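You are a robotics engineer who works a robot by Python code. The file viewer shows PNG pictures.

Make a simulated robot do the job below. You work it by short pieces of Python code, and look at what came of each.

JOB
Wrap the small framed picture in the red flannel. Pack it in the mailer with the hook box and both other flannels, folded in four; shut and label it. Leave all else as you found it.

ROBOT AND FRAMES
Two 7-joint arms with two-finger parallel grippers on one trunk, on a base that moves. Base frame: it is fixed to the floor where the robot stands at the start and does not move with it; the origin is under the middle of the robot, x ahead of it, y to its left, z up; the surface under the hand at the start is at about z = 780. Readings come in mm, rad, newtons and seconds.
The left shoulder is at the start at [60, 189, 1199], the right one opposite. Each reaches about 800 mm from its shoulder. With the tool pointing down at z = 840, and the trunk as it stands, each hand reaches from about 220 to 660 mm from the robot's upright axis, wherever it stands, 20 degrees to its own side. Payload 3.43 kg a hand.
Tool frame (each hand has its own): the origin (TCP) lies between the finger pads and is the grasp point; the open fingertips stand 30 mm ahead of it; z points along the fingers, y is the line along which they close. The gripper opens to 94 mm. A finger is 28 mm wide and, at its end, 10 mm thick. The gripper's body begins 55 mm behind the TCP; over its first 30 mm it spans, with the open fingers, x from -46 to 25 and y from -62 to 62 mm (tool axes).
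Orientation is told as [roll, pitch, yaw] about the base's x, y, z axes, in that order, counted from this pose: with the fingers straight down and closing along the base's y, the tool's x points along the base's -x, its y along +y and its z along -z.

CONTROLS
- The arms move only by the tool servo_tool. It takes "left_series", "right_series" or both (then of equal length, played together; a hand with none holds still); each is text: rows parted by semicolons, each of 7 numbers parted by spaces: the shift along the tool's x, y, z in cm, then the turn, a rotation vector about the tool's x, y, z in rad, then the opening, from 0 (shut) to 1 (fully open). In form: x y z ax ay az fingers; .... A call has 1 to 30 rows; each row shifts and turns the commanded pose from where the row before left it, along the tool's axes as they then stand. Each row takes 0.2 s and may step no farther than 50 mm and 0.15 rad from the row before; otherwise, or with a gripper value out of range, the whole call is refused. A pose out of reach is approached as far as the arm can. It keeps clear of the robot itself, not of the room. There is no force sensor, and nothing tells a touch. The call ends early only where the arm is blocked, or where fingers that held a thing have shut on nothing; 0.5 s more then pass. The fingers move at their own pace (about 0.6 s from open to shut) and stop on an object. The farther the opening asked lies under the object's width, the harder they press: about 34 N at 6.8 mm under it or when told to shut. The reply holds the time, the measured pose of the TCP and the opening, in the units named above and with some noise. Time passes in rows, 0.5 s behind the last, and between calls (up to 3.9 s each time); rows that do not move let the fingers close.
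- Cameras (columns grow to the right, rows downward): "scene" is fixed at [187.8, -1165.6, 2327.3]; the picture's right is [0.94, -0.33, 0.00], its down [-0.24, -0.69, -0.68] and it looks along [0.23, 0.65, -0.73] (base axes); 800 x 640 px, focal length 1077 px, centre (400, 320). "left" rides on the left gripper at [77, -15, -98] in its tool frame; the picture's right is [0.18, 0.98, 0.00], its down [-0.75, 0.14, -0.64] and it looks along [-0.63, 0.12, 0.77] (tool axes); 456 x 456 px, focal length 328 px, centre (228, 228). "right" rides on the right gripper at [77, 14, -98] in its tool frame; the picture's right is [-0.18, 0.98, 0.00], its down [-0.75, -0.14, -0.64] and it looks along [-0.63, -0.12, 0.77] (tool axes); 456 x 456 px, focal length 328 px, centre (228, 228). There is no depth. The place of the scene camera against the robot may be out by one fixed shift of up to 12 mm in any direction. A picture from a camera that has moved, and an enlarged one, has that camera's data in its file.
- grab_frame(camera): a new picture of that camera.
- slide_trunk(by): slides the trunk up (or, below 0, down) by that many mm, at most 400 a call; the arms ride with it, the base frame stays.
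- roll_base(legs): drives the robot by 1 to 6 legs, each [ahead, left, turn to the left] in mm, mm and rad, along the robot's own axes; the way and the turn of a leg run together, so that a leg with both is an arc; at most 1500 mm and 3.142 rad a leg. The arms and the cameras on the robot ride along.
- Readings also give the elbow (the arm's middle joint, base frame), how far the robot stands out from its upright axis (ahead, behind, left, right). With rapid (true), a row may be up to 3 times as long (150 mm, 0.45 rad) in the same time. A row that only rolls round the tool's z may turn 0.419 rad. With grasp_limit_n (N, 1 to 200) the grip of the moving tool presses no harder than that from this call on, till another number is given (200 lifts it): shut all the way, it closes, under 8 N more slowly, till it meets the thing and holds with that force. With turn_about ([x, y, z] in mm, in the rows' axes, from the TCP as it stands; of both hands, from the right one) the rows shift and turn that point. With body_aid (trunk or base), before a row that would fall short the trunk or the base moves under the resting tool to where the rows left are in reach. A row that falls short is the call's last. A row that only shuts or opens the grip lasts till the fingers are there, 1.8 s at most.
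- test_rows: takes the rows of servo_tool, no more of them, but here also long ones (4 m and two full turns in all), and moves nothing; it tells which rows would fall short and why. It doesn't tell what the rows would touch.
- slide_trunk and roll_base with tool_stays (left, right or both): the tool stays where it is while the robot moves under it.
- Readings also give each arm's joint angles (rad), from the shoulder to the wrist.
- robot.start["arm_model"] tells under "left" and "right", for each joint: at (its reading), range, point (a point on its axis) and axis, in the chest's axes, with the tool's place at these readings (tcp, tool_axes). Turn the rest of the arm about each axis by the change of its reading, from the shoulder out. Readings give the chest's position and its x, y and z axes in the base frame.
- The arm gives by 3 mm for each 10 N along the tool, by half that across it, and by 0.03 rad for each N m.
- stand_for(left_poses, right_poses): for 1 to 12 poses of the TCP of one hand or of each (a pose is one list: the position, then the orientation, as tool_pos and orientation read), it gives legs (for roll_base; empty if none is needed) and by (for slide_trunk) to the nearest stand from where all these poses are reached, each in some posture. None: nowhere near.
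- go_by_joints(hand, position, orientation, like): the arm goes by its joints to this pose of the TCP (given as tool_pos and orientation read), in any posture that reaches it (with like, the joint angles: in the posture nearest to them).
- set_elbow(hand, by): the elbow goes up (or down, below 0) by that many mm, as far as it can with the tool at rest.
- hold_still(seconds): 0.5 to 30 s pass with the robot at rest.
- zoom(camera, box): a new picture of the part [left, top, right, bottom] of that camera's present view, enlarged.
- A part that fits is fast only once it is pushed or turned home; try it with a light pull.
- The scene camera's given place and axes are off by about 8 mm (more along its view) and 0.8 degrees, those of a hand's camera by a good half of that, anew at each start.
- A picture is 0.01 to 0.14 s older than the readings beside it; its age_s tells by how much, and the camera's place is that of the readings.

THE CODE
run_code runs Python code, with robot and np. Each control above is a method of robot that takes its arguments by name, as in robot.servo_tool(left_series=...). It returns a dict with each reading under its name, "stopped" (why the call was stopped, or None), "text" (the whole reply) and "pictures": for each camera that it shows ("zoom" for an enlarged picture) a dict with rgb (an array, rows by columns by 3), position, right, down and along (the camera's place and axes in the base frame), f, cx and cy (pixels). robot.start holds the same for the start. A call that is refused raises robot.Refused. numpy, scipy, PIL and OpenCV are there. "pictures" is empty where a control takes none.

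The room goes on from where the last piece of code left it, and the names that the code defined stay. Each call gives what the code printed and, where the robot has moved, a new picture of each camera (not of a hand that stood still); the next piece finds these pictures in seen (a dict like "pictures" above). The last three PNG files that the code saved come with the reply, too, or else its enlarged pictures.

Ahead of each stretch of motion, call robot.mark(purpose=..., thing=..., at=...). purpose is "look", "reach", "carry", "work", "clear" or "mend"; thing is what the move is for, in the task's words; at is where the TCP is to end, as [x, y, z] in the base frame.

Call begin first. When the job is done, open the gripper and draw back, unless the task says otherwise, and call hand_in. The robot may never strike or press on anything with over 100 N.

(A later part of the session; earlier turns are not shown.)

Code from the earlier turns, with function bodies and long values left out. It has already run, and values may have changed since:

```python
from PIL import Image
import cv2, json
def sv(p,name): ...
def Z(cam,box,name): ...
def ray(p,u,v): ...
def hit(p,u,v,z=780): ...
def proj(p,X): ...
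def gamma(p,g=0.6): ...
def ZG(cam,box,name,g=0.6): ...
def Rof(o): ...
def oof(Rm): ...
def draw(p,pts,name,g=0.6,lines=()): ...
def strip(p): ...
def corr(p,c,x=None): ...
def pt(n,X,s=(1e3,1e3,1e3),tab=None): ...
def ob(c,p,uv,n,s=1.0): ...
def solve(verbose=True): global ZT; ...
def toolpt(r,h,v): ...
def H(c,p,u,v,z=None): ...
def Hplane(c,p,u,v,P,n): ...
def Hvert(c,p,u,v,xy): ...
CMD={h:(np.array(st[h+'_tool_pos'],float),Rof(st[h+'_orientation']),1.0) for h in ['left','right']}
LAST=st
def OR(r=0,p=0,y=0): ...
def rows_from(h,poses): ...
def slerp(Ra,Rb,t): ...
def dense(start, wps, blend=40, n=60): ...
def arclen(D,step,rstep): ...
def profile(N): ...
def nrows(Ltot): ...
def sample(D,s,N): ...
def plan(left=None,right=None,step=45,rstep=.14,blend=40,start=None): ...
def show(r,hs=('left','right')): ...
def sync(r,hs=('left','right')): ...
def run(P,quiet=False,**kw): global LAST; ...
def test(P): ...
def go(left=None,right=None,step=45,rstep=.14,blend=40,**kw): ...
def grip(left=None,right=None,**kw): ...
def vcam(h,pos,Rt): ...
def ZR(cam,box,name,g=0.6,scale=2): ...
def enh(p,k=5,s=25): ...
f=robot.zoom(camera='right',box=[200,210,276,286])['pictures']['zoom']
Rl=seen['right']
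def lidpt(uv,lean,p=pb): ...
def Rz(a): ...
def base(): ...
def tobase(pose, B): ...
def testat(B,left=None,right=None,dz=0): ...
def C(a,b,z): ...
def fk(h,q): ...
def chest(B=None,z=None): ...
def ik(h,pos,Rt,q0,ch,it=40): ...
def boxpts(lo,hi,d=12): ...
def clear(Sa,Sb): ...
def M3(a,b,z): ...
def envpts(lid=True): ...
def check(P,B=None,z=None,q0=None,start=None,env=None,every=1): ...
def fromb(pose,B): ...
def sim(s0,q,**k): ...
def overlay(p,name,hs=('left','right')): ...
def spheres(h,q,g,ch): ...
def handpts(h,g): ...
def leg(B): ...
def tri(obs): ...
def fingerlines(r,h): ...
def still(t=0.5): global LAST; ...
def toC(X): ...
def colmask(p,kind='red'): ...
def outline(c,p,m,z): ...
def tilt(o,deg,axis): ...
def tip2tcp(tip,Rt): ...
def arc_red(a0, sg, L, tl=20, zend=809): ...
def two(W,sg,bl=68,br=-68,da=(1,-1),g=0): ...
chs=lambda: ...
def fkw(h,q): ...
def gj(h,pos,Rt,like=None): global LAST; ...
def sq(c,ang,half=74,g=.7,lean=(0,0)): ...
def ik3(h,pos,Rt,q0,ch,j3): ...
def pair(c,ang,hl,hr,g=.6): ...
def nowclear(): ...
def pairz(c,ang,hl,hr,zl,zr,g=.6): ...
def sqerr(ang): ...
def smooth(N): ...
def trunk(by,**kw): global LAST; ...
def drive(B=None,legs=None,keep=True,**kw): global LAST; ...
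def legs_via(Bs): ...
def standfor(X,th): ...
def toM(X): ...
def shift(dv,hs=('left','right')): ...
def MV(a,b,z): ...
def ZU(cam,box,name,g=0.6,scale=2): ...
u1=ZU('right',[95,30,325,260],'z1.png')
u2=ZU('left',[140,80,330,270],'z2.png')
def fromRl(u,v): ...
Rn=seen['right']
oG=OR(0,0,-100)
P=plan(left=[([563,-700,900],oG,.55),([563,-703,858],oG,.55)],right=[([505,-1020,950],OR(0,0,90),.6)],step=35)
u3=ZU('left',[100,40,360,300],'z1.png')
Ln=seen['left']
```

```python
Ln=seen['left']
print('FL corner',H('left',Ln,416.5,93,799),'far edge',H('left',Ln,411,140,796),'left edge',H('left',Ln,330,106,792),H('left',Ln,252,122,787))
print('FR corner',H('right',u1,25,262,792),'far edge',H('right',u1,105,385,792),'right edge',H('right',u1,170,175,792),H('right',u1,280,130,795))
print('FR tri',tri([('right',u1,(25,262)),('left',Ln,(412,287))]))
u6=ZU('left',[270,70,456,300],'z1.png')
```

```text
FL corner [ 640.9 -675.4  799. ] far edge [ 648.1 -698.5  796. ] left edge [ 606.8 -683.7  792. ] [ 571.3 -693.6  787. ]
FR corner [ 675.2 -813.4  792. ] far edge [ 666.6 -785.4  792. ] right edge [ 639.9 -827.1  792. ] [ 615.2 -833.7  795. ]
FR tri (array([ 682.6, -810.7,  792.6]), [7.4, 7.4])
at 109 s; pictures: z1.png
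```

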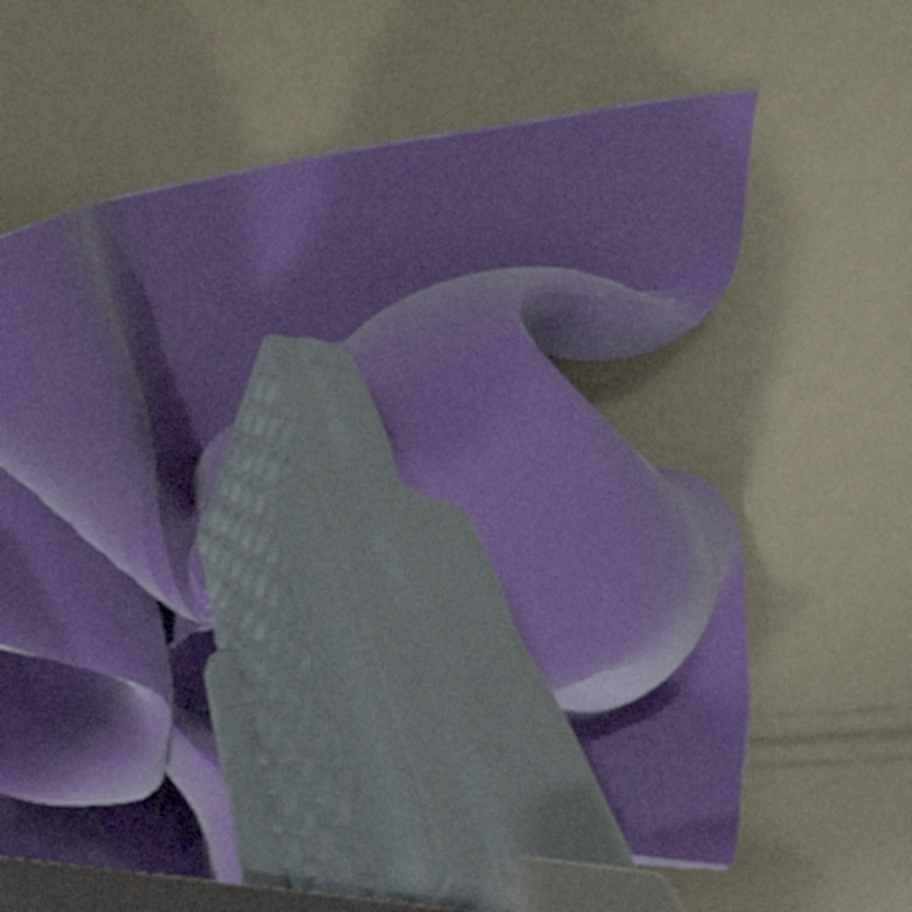

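```python
pFL=np.array([620.4,-690.9,0]);oFL=OR(0,0,-75);pFR=np.array([648,-808.5,0]);oFR=OR(0,0,109)
Zv=lambda z: np.array([0,0,z],float)
Lw=[([570,-700,875],OR(0,0,-92),.5),(pFL+Zv(872),oFL,.43),(pFL+Zv(815),oFL,.43)];Rw=[([600,-900,920],OR(0,0,100),.5),(pFR+Zv(872),oFR,.43),(pFR+Zv(815),oFR,.43)]
P=plan(left=Lw,right=Rw,step=35,blend=20); check(P); test(P); check(P,z=1230)
check(P,B=(107,-760,0.087))
```

```text
11 rows {'arms': (18, 9, 'wrist', 'wrist'), 'envleft': (123, 7, 'cam', 'lid'), 'lowleft': (870, 10, 'body'), 'envright': (286, 9, 'wrist', 'lid'), 'lowright': (872, 10, 'body'), 'ikright': (5, 10)}
11 rows: right hand would fall short: row 10, 11 (row 10: the arm would meet the robot's body; short by 5.0 mm and 0.0 rad; the last pose is in reach with the trunk moved by -100.0 mm; with body_aid the robot looks for a place from which the rows are in reach)
11 rows {'arms': (18, 10, 'wrist', 'wrist'), 'envleft': (123, 7, 'cam', 'lid'), 'lowleft': (870, 10, 'body'), 'envright': (286, 10, 'wrist', 'lid'), 'lowright': (870, 10, 'body')}
11 rows {'arms': (18, 9, 'wrist', 'wrist'), 'envleft': (123, 7, 'cam', 'lid'), 'lowleft': (870, 10, 'body'), 'envright': (285, 8, 'wrist', 'lid'), 'lowright': (870, 10, 'body')}
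at 109 s; pictures: scene
```

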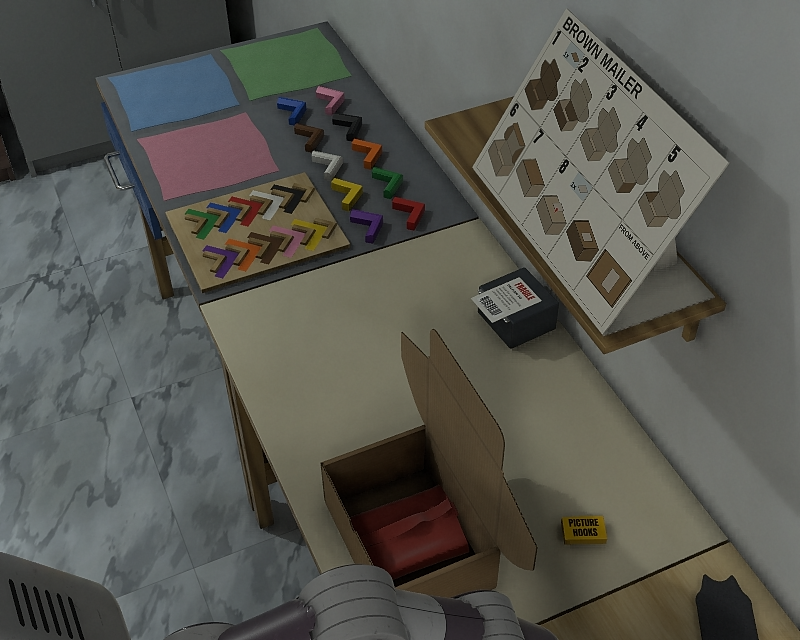

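```python
robot.mark(purpose='reach',thing='purple flannel',at=(pFL+Zv(816)).tolist())
Lw=[([565,-702,885],OR(0,0,-96),.5),(pFL+Zv(935),oFL,.43)];Rw=[([600,-900,945],OR(0,0,100),.5),(pFR+Zv(935)+[0,-4,0],oFR,.43)]
P=plan(left=Lw,right=Rw,step=40,blend=30); test(P); r=run(P)
r=trunk(-75); nowclear()
u3=ZU('left',[100,20,360,280],'z1.png');u4=ZU('right',[90,20,350,280],'z2.png')
```

```text
8 rows: every row is in reach
left [ 618.9 -690.1  935.9] [ -0.5  -0.3 -75.4] w 41.9 err [-1.5  0.8  0.9] j [-0.14, 1.03, 0.71, 0.84, 0.01, 0.56, -1.27]
right [ 646.1 -812.7  935.9] [  0.    0.2 108.6] w 40.2 err [-1.9 -0.2  0.9] j [-0.38, 1.44, -0.01, 1.08, -0.0, 0.63, -1.42]
t 110.7 stopped None base [115.6, -857.3, 0.087] chest z 1331.5
left [ 619.1 -690.5  862. ] [ -0.5  -0.3 -75.5] w 41.9 err [-1.3  0.4 -1.6] j [-0.14, 1.03, 0.74, 0.8, 0.01, 0.58, -1.27]
right [ 645.4 -812.8  860.2] [ -0.1   0.1 108.6] w 40.2 err [-2.6 -0.3 -3.4] j [-0.38, 1.43, 0.04, 1.04, -0.0, 0.63, -1.43]
t 112.1 stopped None base [115.6, -857.3, 0.087] chest z 1260.1
arm clearance 23 wrist wrist
at 112 s; pictures: scene, right, left, z1.png, z2.png
```

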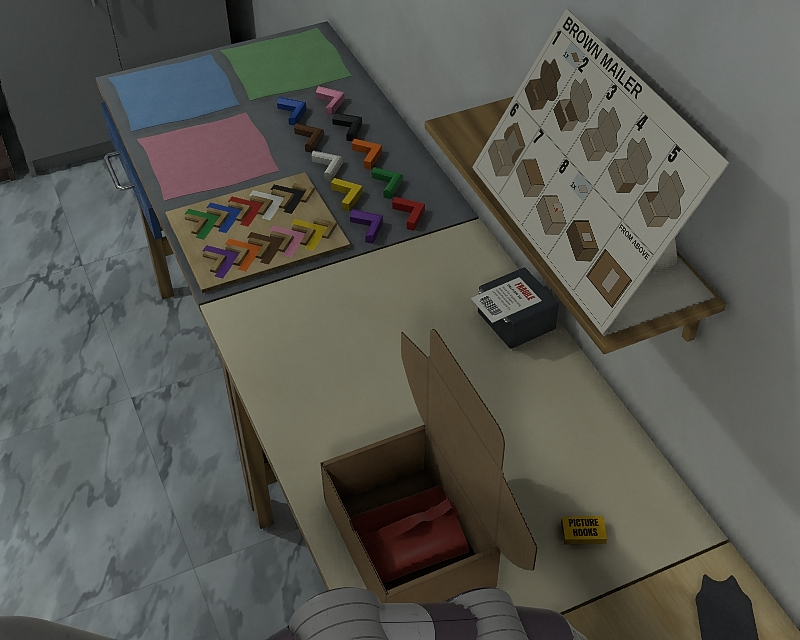

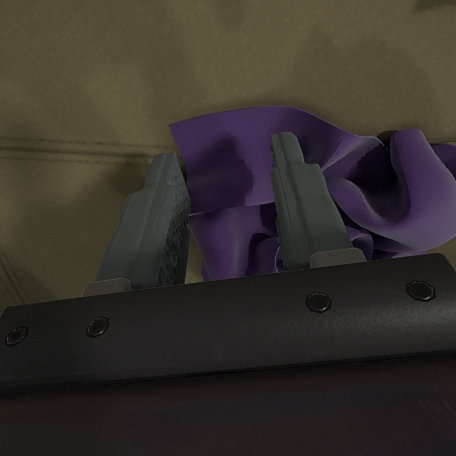

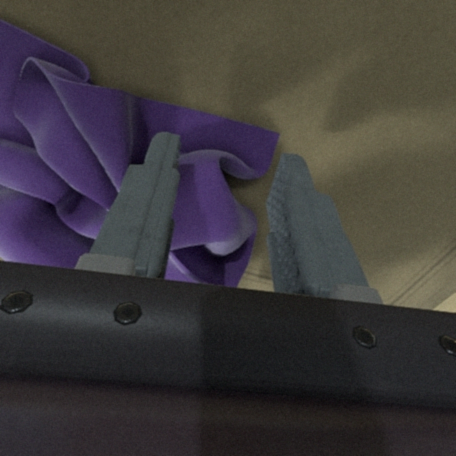

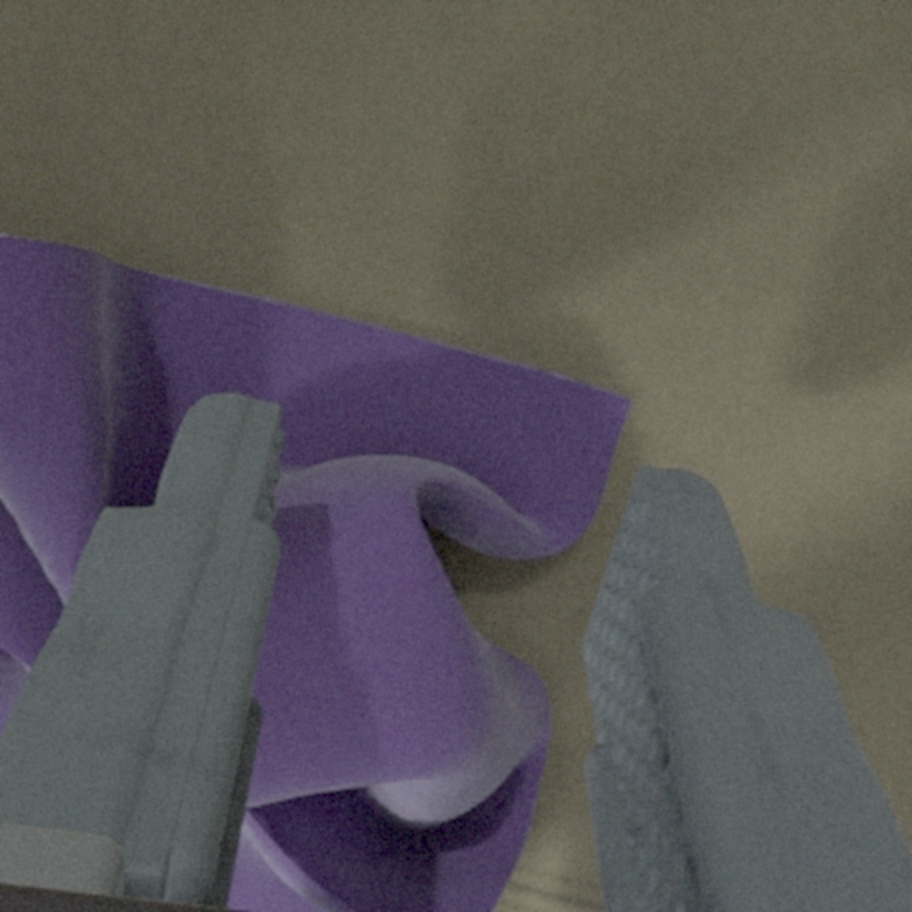

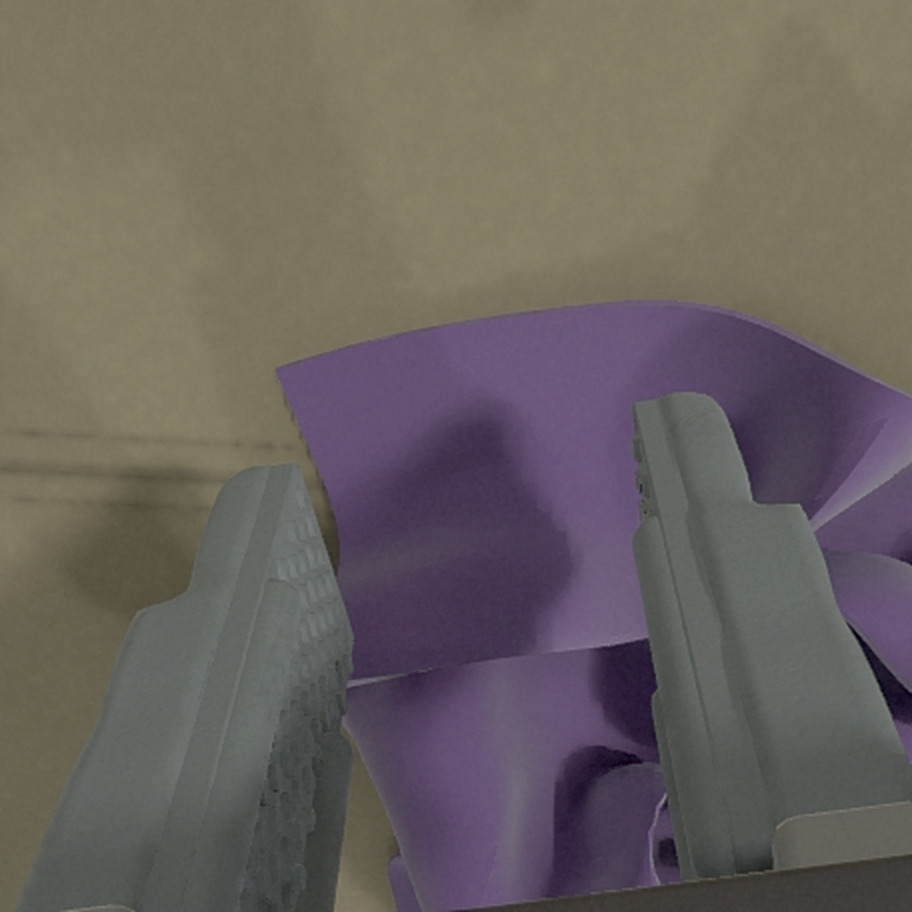

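```python
for h in CMD: CMD[h]=(CMD[h][0]+[0,0,-3.6],CMD[h][1],CMD[h][2])
def trunk(by,**kw):
    global LAST
    r=robot.slide_trunk(by=by,**kw); LAST=r
    for h in CMD:
        if kw.get('tool_stays') in (h,'both'): continue
        CMD[h]=(CMD[h][0]+[0,0,by],CMD[h][1],CMD[h][2])
    show(r); return r
FL,e1=tri([('left',u2,(852,236)),('left',u3,(630,400)),('left',Ln,(416.5,93))]); FR,e2=tri([('right',u1,(25,262)),('right',u4,(276,371))]); print(FL,e1,FR,e2)
print('FL edges',H('left',u3,400,332,792),H('left',u3,595,510,795)); print('FR edges',H('right',u4,560,308,FR[2]),H('right',u4,335,520,FR[2]))
print('shorts z',tri([('right',Rn,(5,139)),('right',seen['right'],(20,146))]))
```

```text
[ 643.  -676.7  795.1] [0.1, 0.1, 0.0] [ 678.5 -810.9  784.2] [0.3, 0.3]
FL edges [ 607.9 -683.1  792. ] [ 647.6 -695.3  795. ]
FR edges [ 636.3 -826.5  784.2] [ 668.  -785.3  784.2]
shorts z (array([ 750.2, -799.3,  816.1]), [6.7, 6.7])
at 112 s; pictures: none, as the robot has not moved
```

```python
pFL=np.array([621.5,-690.5,0]);oFL=OR(0,0,-78);pFR=np.array([651.5,-808,0]);oFR=OR(0,0,110)
P=plan(left=[(pFL+Zv(845),oFL,.43),(pFL+Zv(816),oFL,.43)],right=[(pFR+Zv(845),oFR,.43),(pFR+Zv(816),oFR,.43)],step=15,blend=10); test(P); r=run(P); nowclear()
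u3=ZU('left',[100,20,360,280],'z1.png');u4=ZU('right',[90,20,350,280],'z2.png')
```

```text
5 rows: every row is in reach
left [ 619.6 -690.3  817.9] [ -0.1  -0.4 -78.2] w 40.5 err [-1.9  0.2  1.9] j [-0.14, 1.2, 0.68, 0.7, 0.01, 0.56, -1.32]
right [ 649.7 -808.2  818. ] [  0.2   0.1 109.6] w 40.2 err [-1.8 -0.2  2. ] j [-0.39, 1.62, -0.01, 0.85, -0.0, 0.69, -1.44]
t 113.7 stopped None base [115.6, -857.3, 0.087] chest z 1260.1
arm clearance 18 wrist wrist
at 114 s; pictures: scene, right, left, z1.png, z2.png
```

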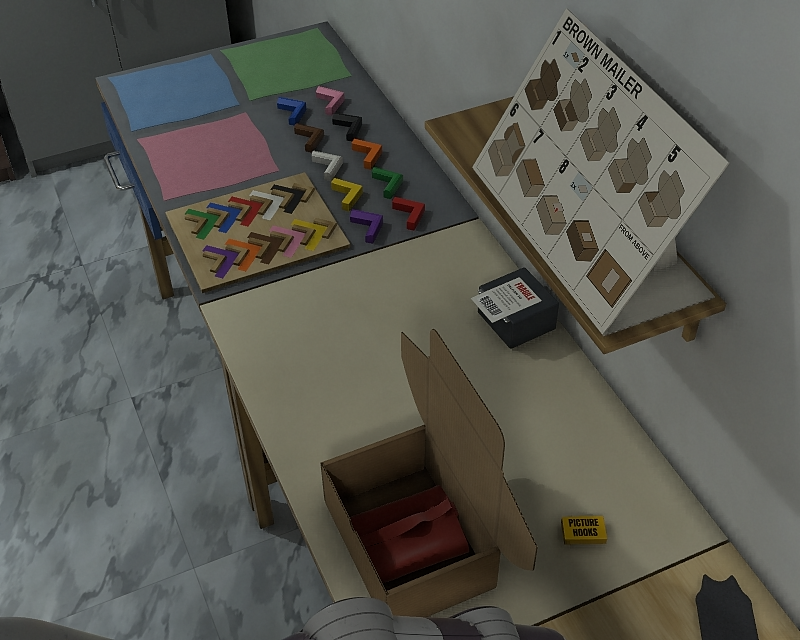

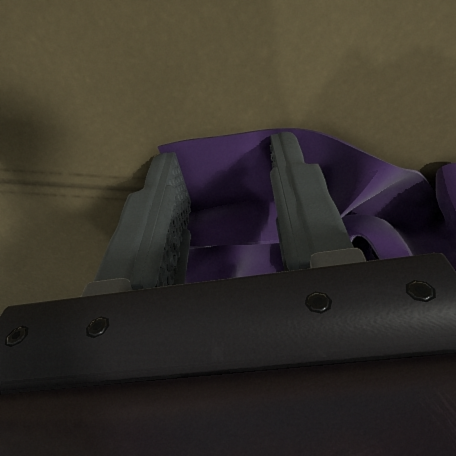

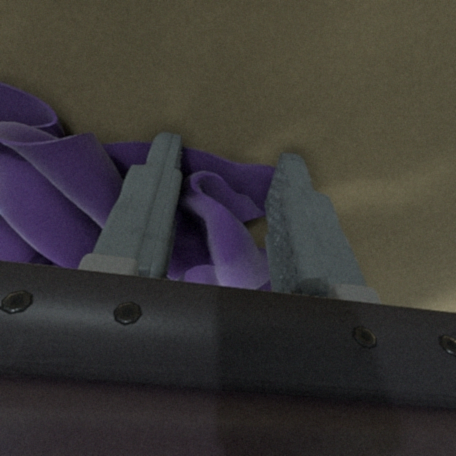

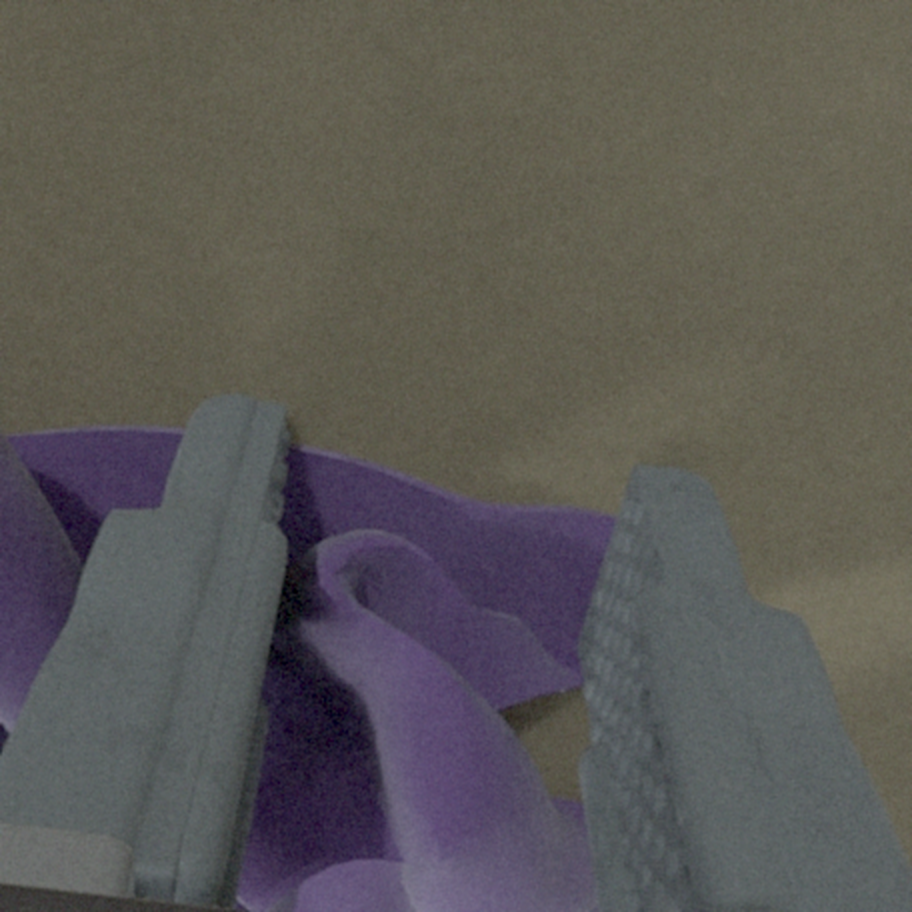

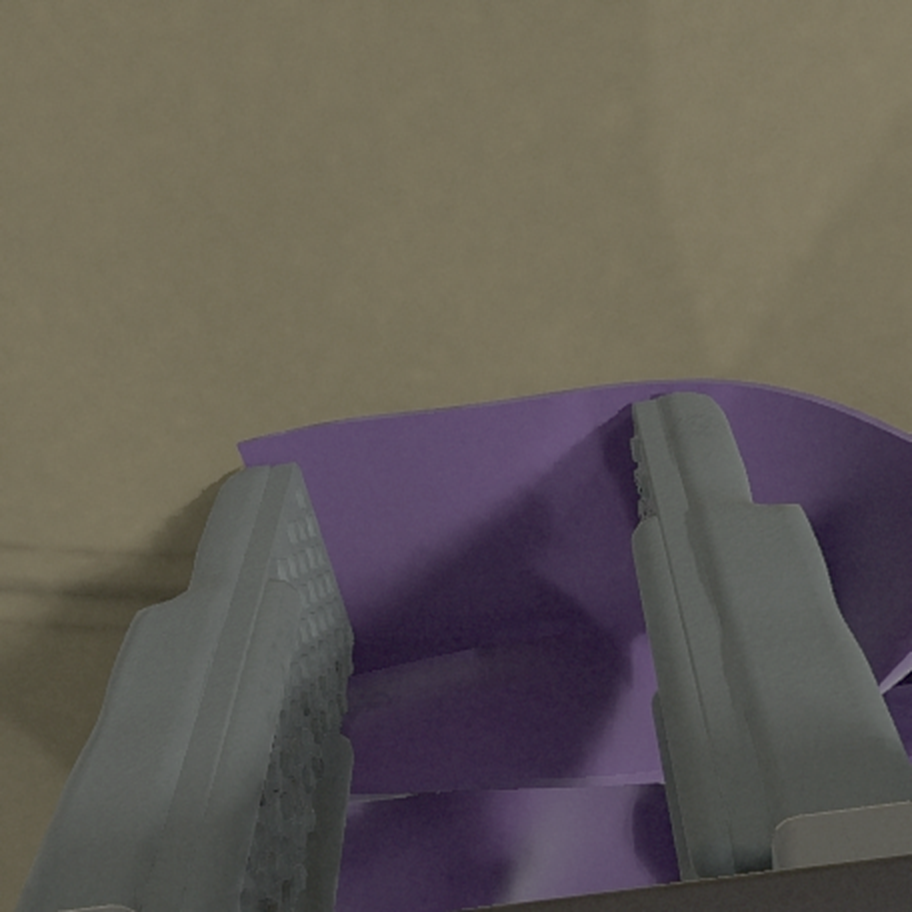

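```python
out=-oFL[:,0]*-1
pFL2=pFL+out*8
print(out)
Lr=[(pFL+Zv(824)+out*3,oFL,.43),(pFL+Zv(836)+out*10,oFL,.43),(pFL+Zv(838)+out*14,oFL,.43),(pFL+Zv(829)+out*14,oFL,.43),(pFL+Zv(823)+out*11,oFL,.43),(pFL2+Zv(820),oFL,.43),(pFL2+Zv(820),oFL,.43)]
Rr=[(pFR+Zv(813),oFR,.43)]*2+[(pFR+Zv(813),oFR,0)]*5
r=run({'left':Lr,'right':Rr})
u3=ZU('left',[100,20,360,280],'z1.png');u4=ZU('right',[90,20,350,280],'z2.png')
```

```text
[-0.2  1.   0. ]
left [ 618.4 -682.6  821.7] [ -0.2  -0.3 -78.3] w 40.6 err [-1.4  0.1  1.7] j [-0.12, 1.18, 0.69, 0.72, 0.01, 0.55, -1.34]
right [ 651.5 -807.4  817.7] [ -0.5   0.1 110. ] w 4.3 err [0.  0.6 4.7] j [-0.38, 1.62, -0.01, 0.85, -0.0, 0.67, -1.44]
t 115.5 stopped None base [115.7, -857.3, 0.087] chest z 1260.0
at 116 s; pictures: scene, right, left, z1.png, z2.png
```

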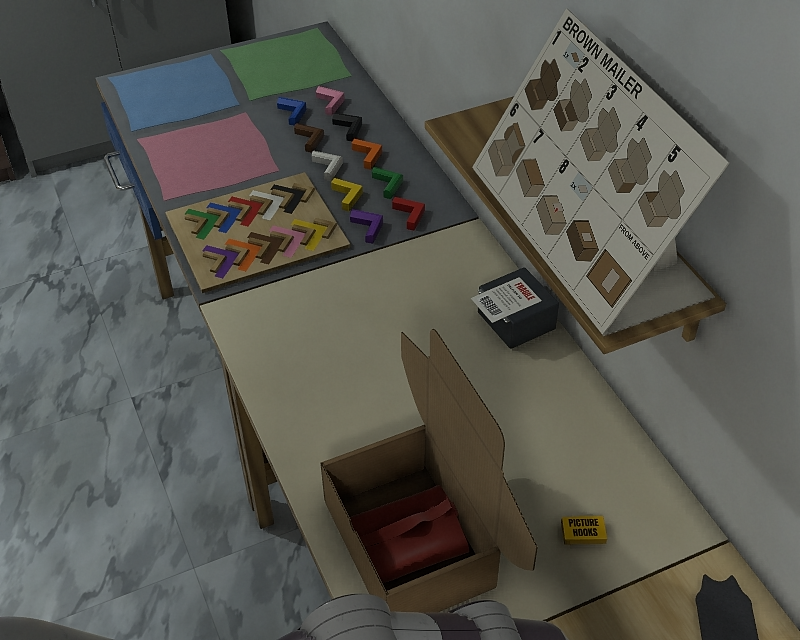

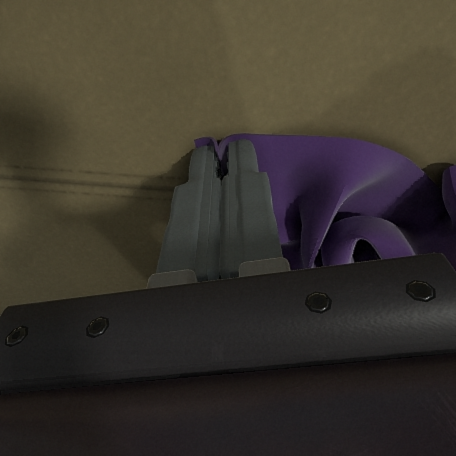

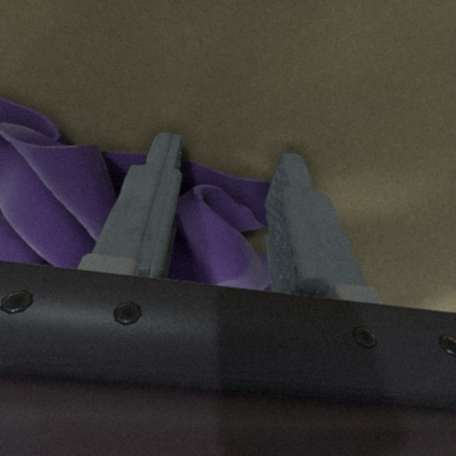

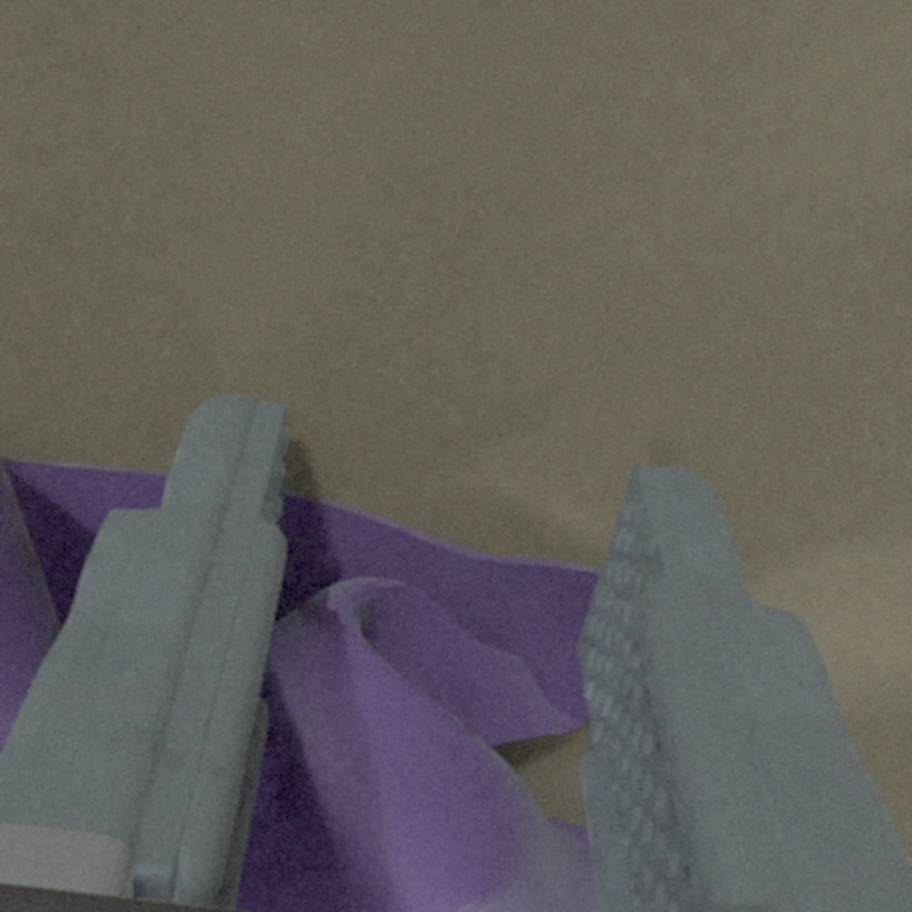

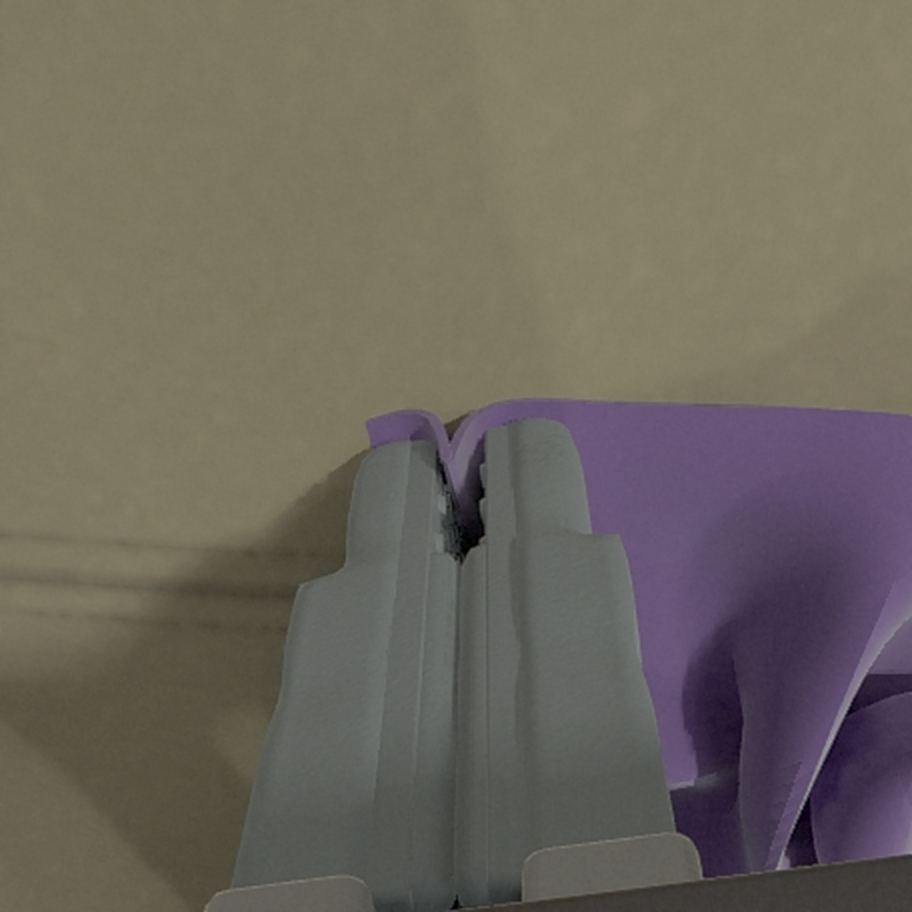

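```python
robot.mark(purpose='work',thing='purple flannel',at=(pFR+[5,-55,920]).tolist())
Lr=[(pFL2+Zv(814),oFL,.43)]*8
u=smooth(6); Rr=[(pFR+Zv(813),oFR,0)]*2+[(pFR+Zv(816)+np.array([8,-55,0])*t**1.5+Zv(100*t),slerp(oFR,OR(0,0,102),t),0) for t in u]
r=run({'left':Lr,'right':Rr})
u3=ZU('left',[100,20,360,280],'z1.png')
```

```text
left [ 618.8 -682.9  816.9] [ -0.1  -0.4 -78.2] w 40.6 err [-1.  -0.2  2.9] j [-0.12, 1.2, 0.68, 0.7, 0.01, 0.55, -1.34]
right [ 657.1 -863.5  916.9] [  0.    0.  101.7] w 2.2 err [-2.4 -0.5  0.9] j [-0.28, 1.22, 0.09, 1.22, 0.0, 0.62, -1.41]
t 117.7 stopped None base [115.6, -857.3, 0.087] chest z 1260.0
at 118 s; pictures: scene, right, left, z1.png
```

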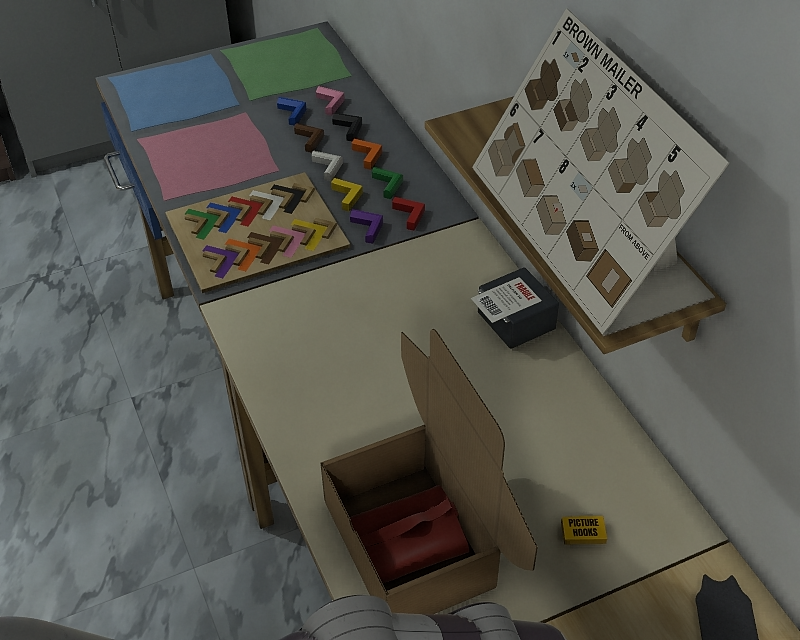

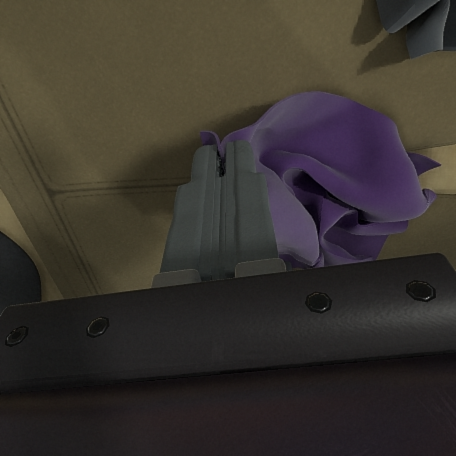

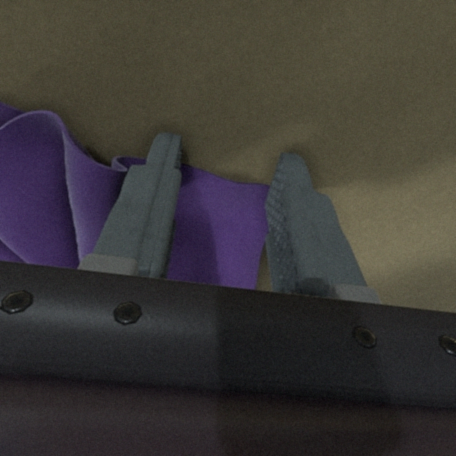

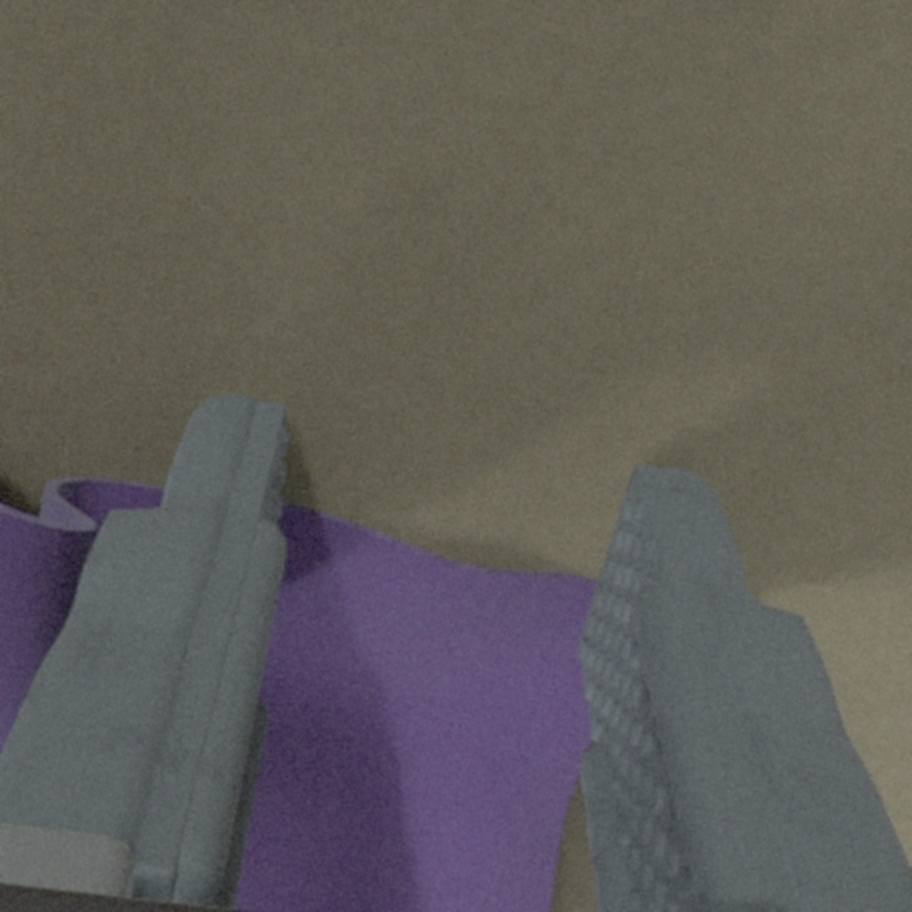

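```python
robot.mark(purpose='reach',thing='purple flannel',at=(pFL2+Zv(816)).tolist())
r=run({'left':[(pFL2+Zv(812.5),oFL,.43),(pFL2+Zv(812.5),oFL,0)]})
u3=ZU('left',[100,20,360,280],'z1.png')
```

```text
left [ 619.5 -683.1  816.8] [  0.   -0.3 -78.2] w 4.2 err [-0.3 -0.4  4.3] j [-0.12, 1.21, 0.68, 0.7, 0.01, 0.55, -1.34]
t 123.0 stopped None base [115.6, -857.3, 0.087] chest z 1260.0
at 123 s; pictures: scene, left, z1.png
```

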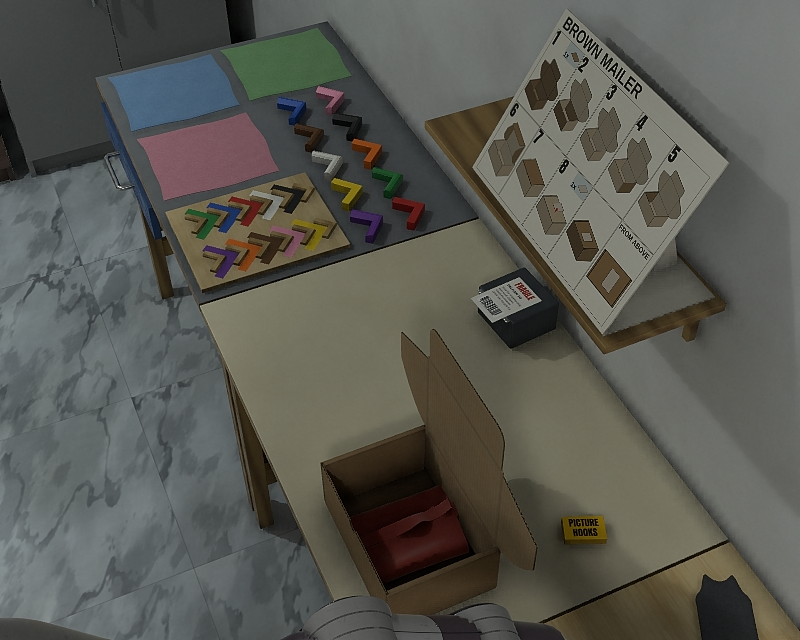

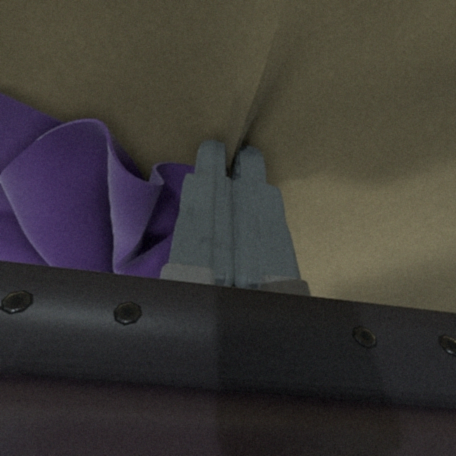

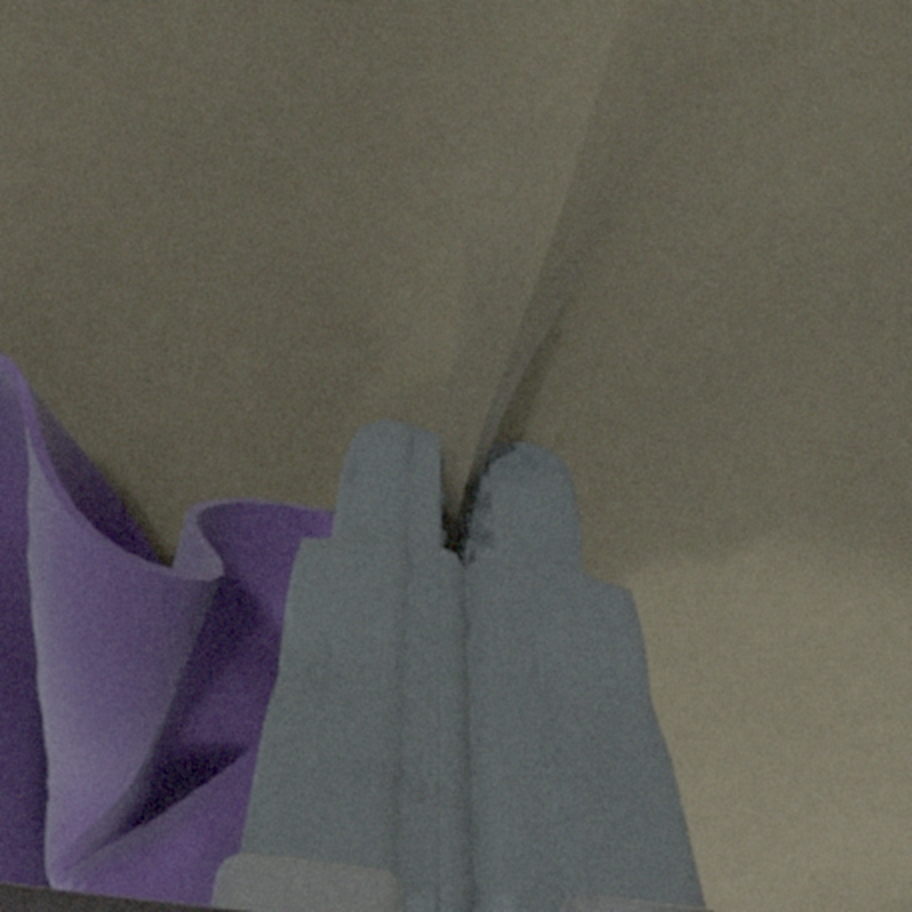

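```python
robot.mark(purpose='mend',thing='purple flannel',at=(pFL2-out*14+Zv(816)).tolist())
r=run({'left':[(pFL2+Zv(814),oFL,0),(pFL2+Zv(814),oFL,.43),(pFL2+Zv(814),oFL,.43),(pFL2+Zv(822),oFL,.43),(pFL2-out*6+Zv(830),oFL,.43),(pFL2-out*13+Zv(830),oFL,.43)]})
u3=ZU('left',[100,20,360,280],'z1.png')
im=np.dstack([enh(f,8,10)[::-1,::-1]]*3); Image.fromarray(np.hstack([cv2.resize(im,None,fx=2,fy=2),cv2.resize(gamma(f)[::-1,::-1],None,fx=2,fy=2)])[:600]).save('z2.png')
```

```text
left [ 621.5 -695.2  831.1] [  0.   -0.2 -78.2] w 40.2 err [-1.   0.2  1.1] j [-0.15, 1.15, 0.69, 0.73, 0.01, 0.56, -1.31]
t 124.9 stopped None base [115.6, -857.3, 0.087] chest z 1260.3
at 125 s; pictures: scene, left, z1.png, z2.png
```

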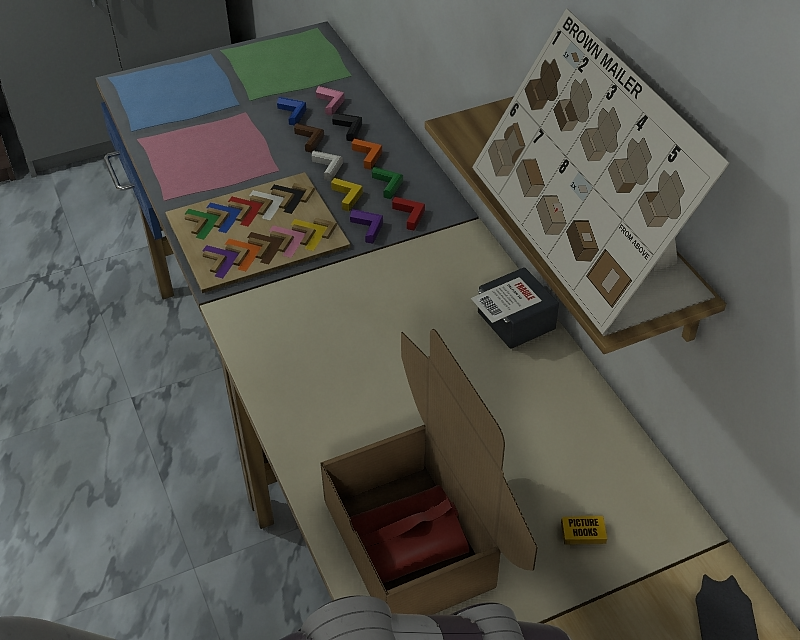

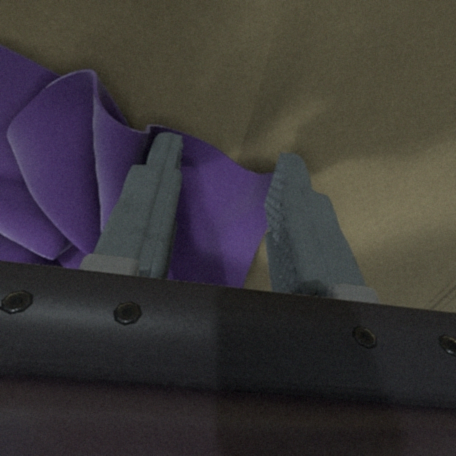

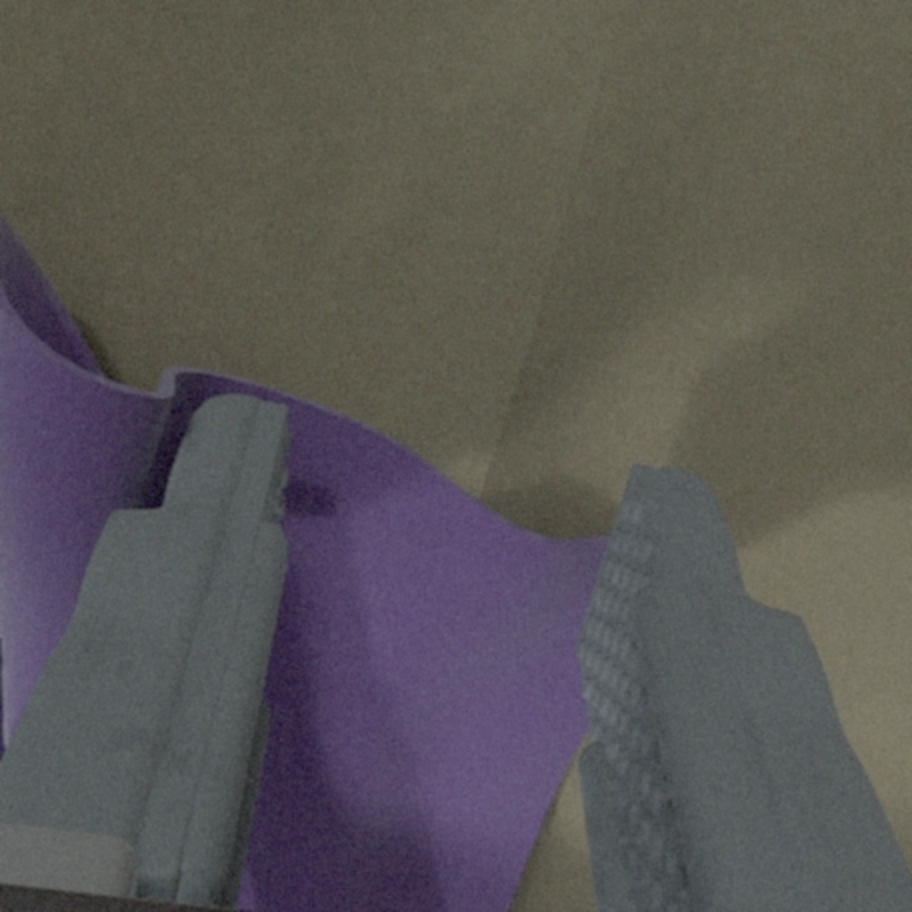

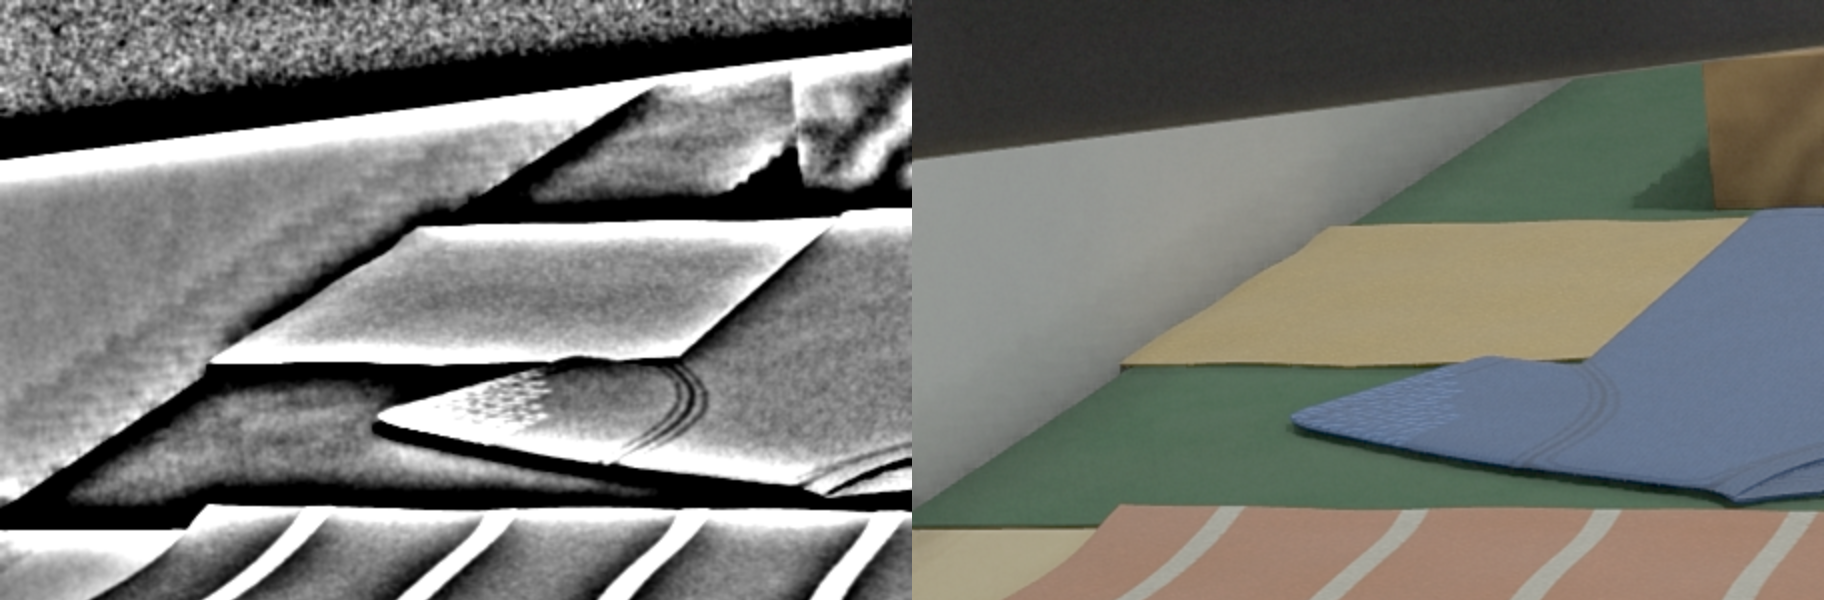

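```python
pl_=np.array(LAST['left_tool_pos']);Rt=Rof(LAST['left_orientation'])
for uv,z in [((180,372),788),((280,395),788),((400,440),791),((550,540),792),((605,538),790),((585,745),790),((510,905),795)]:
    X=H('left',u3,*uv,z); print(uv,X,'tool',Rt.T@(X-pl_))
```

```text
(180, 372) [ 584.1 -692.1  788. ] tool [ 10.8 -35.9  43.1]
(280, 395) [ 596.8 -690.3  788. ] tool [ 10.  -23.2  43.1]
(400, 440) [ 612.9 -688.9  791. ] tool [ 8.1 -7.1 40.1]
(550, 540) [ 637.  -694.4  792. ] tool [-2.3 15.3 39.1]
(605, 538) [ 644.5 -692.3  790. ] tool [-1.7 23.1 41.1]
(585, 745) [ 659.  -727.4  790. ] tool [-39.1  30.1  41.2]
(510, 905) [ 661.2 -761.9  795. ] tool [-73.3  25.2  36.3]
at 125 s; pictures: none, as the robot has not moved
```

```python
pFL3=CMD['left'][0]+Rt@np.array([-16,-2,0.]); pFL3[2]=0; oFL3=OR(0,0,-83); print(pFL3)
r=run({'left':[(pFL3+Zv(829),oFL3,.43),(pFL3+Zv(820),oFL3,.43),(pFL3+Zv(813.5),oFL3,.43)]})
u3=ZU('left',[100,20,360,280],'z1.png')
```

```text
[ 623.9 -711.5    0. ]
left [ 622.5 -712.1  817.2] [ -0.1  -0.3 -83.3] w 40.0 err [-1.4 -0.6  3.7] j [-0.18, 1.23, 0.65, 0.69, 0.01, 0.57, -1.36]
t 126.0 stopped None base [115.6, -857.3, 0.087] chest z 1260.3
at 126 s; pictures: scene, left, z1.png
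```

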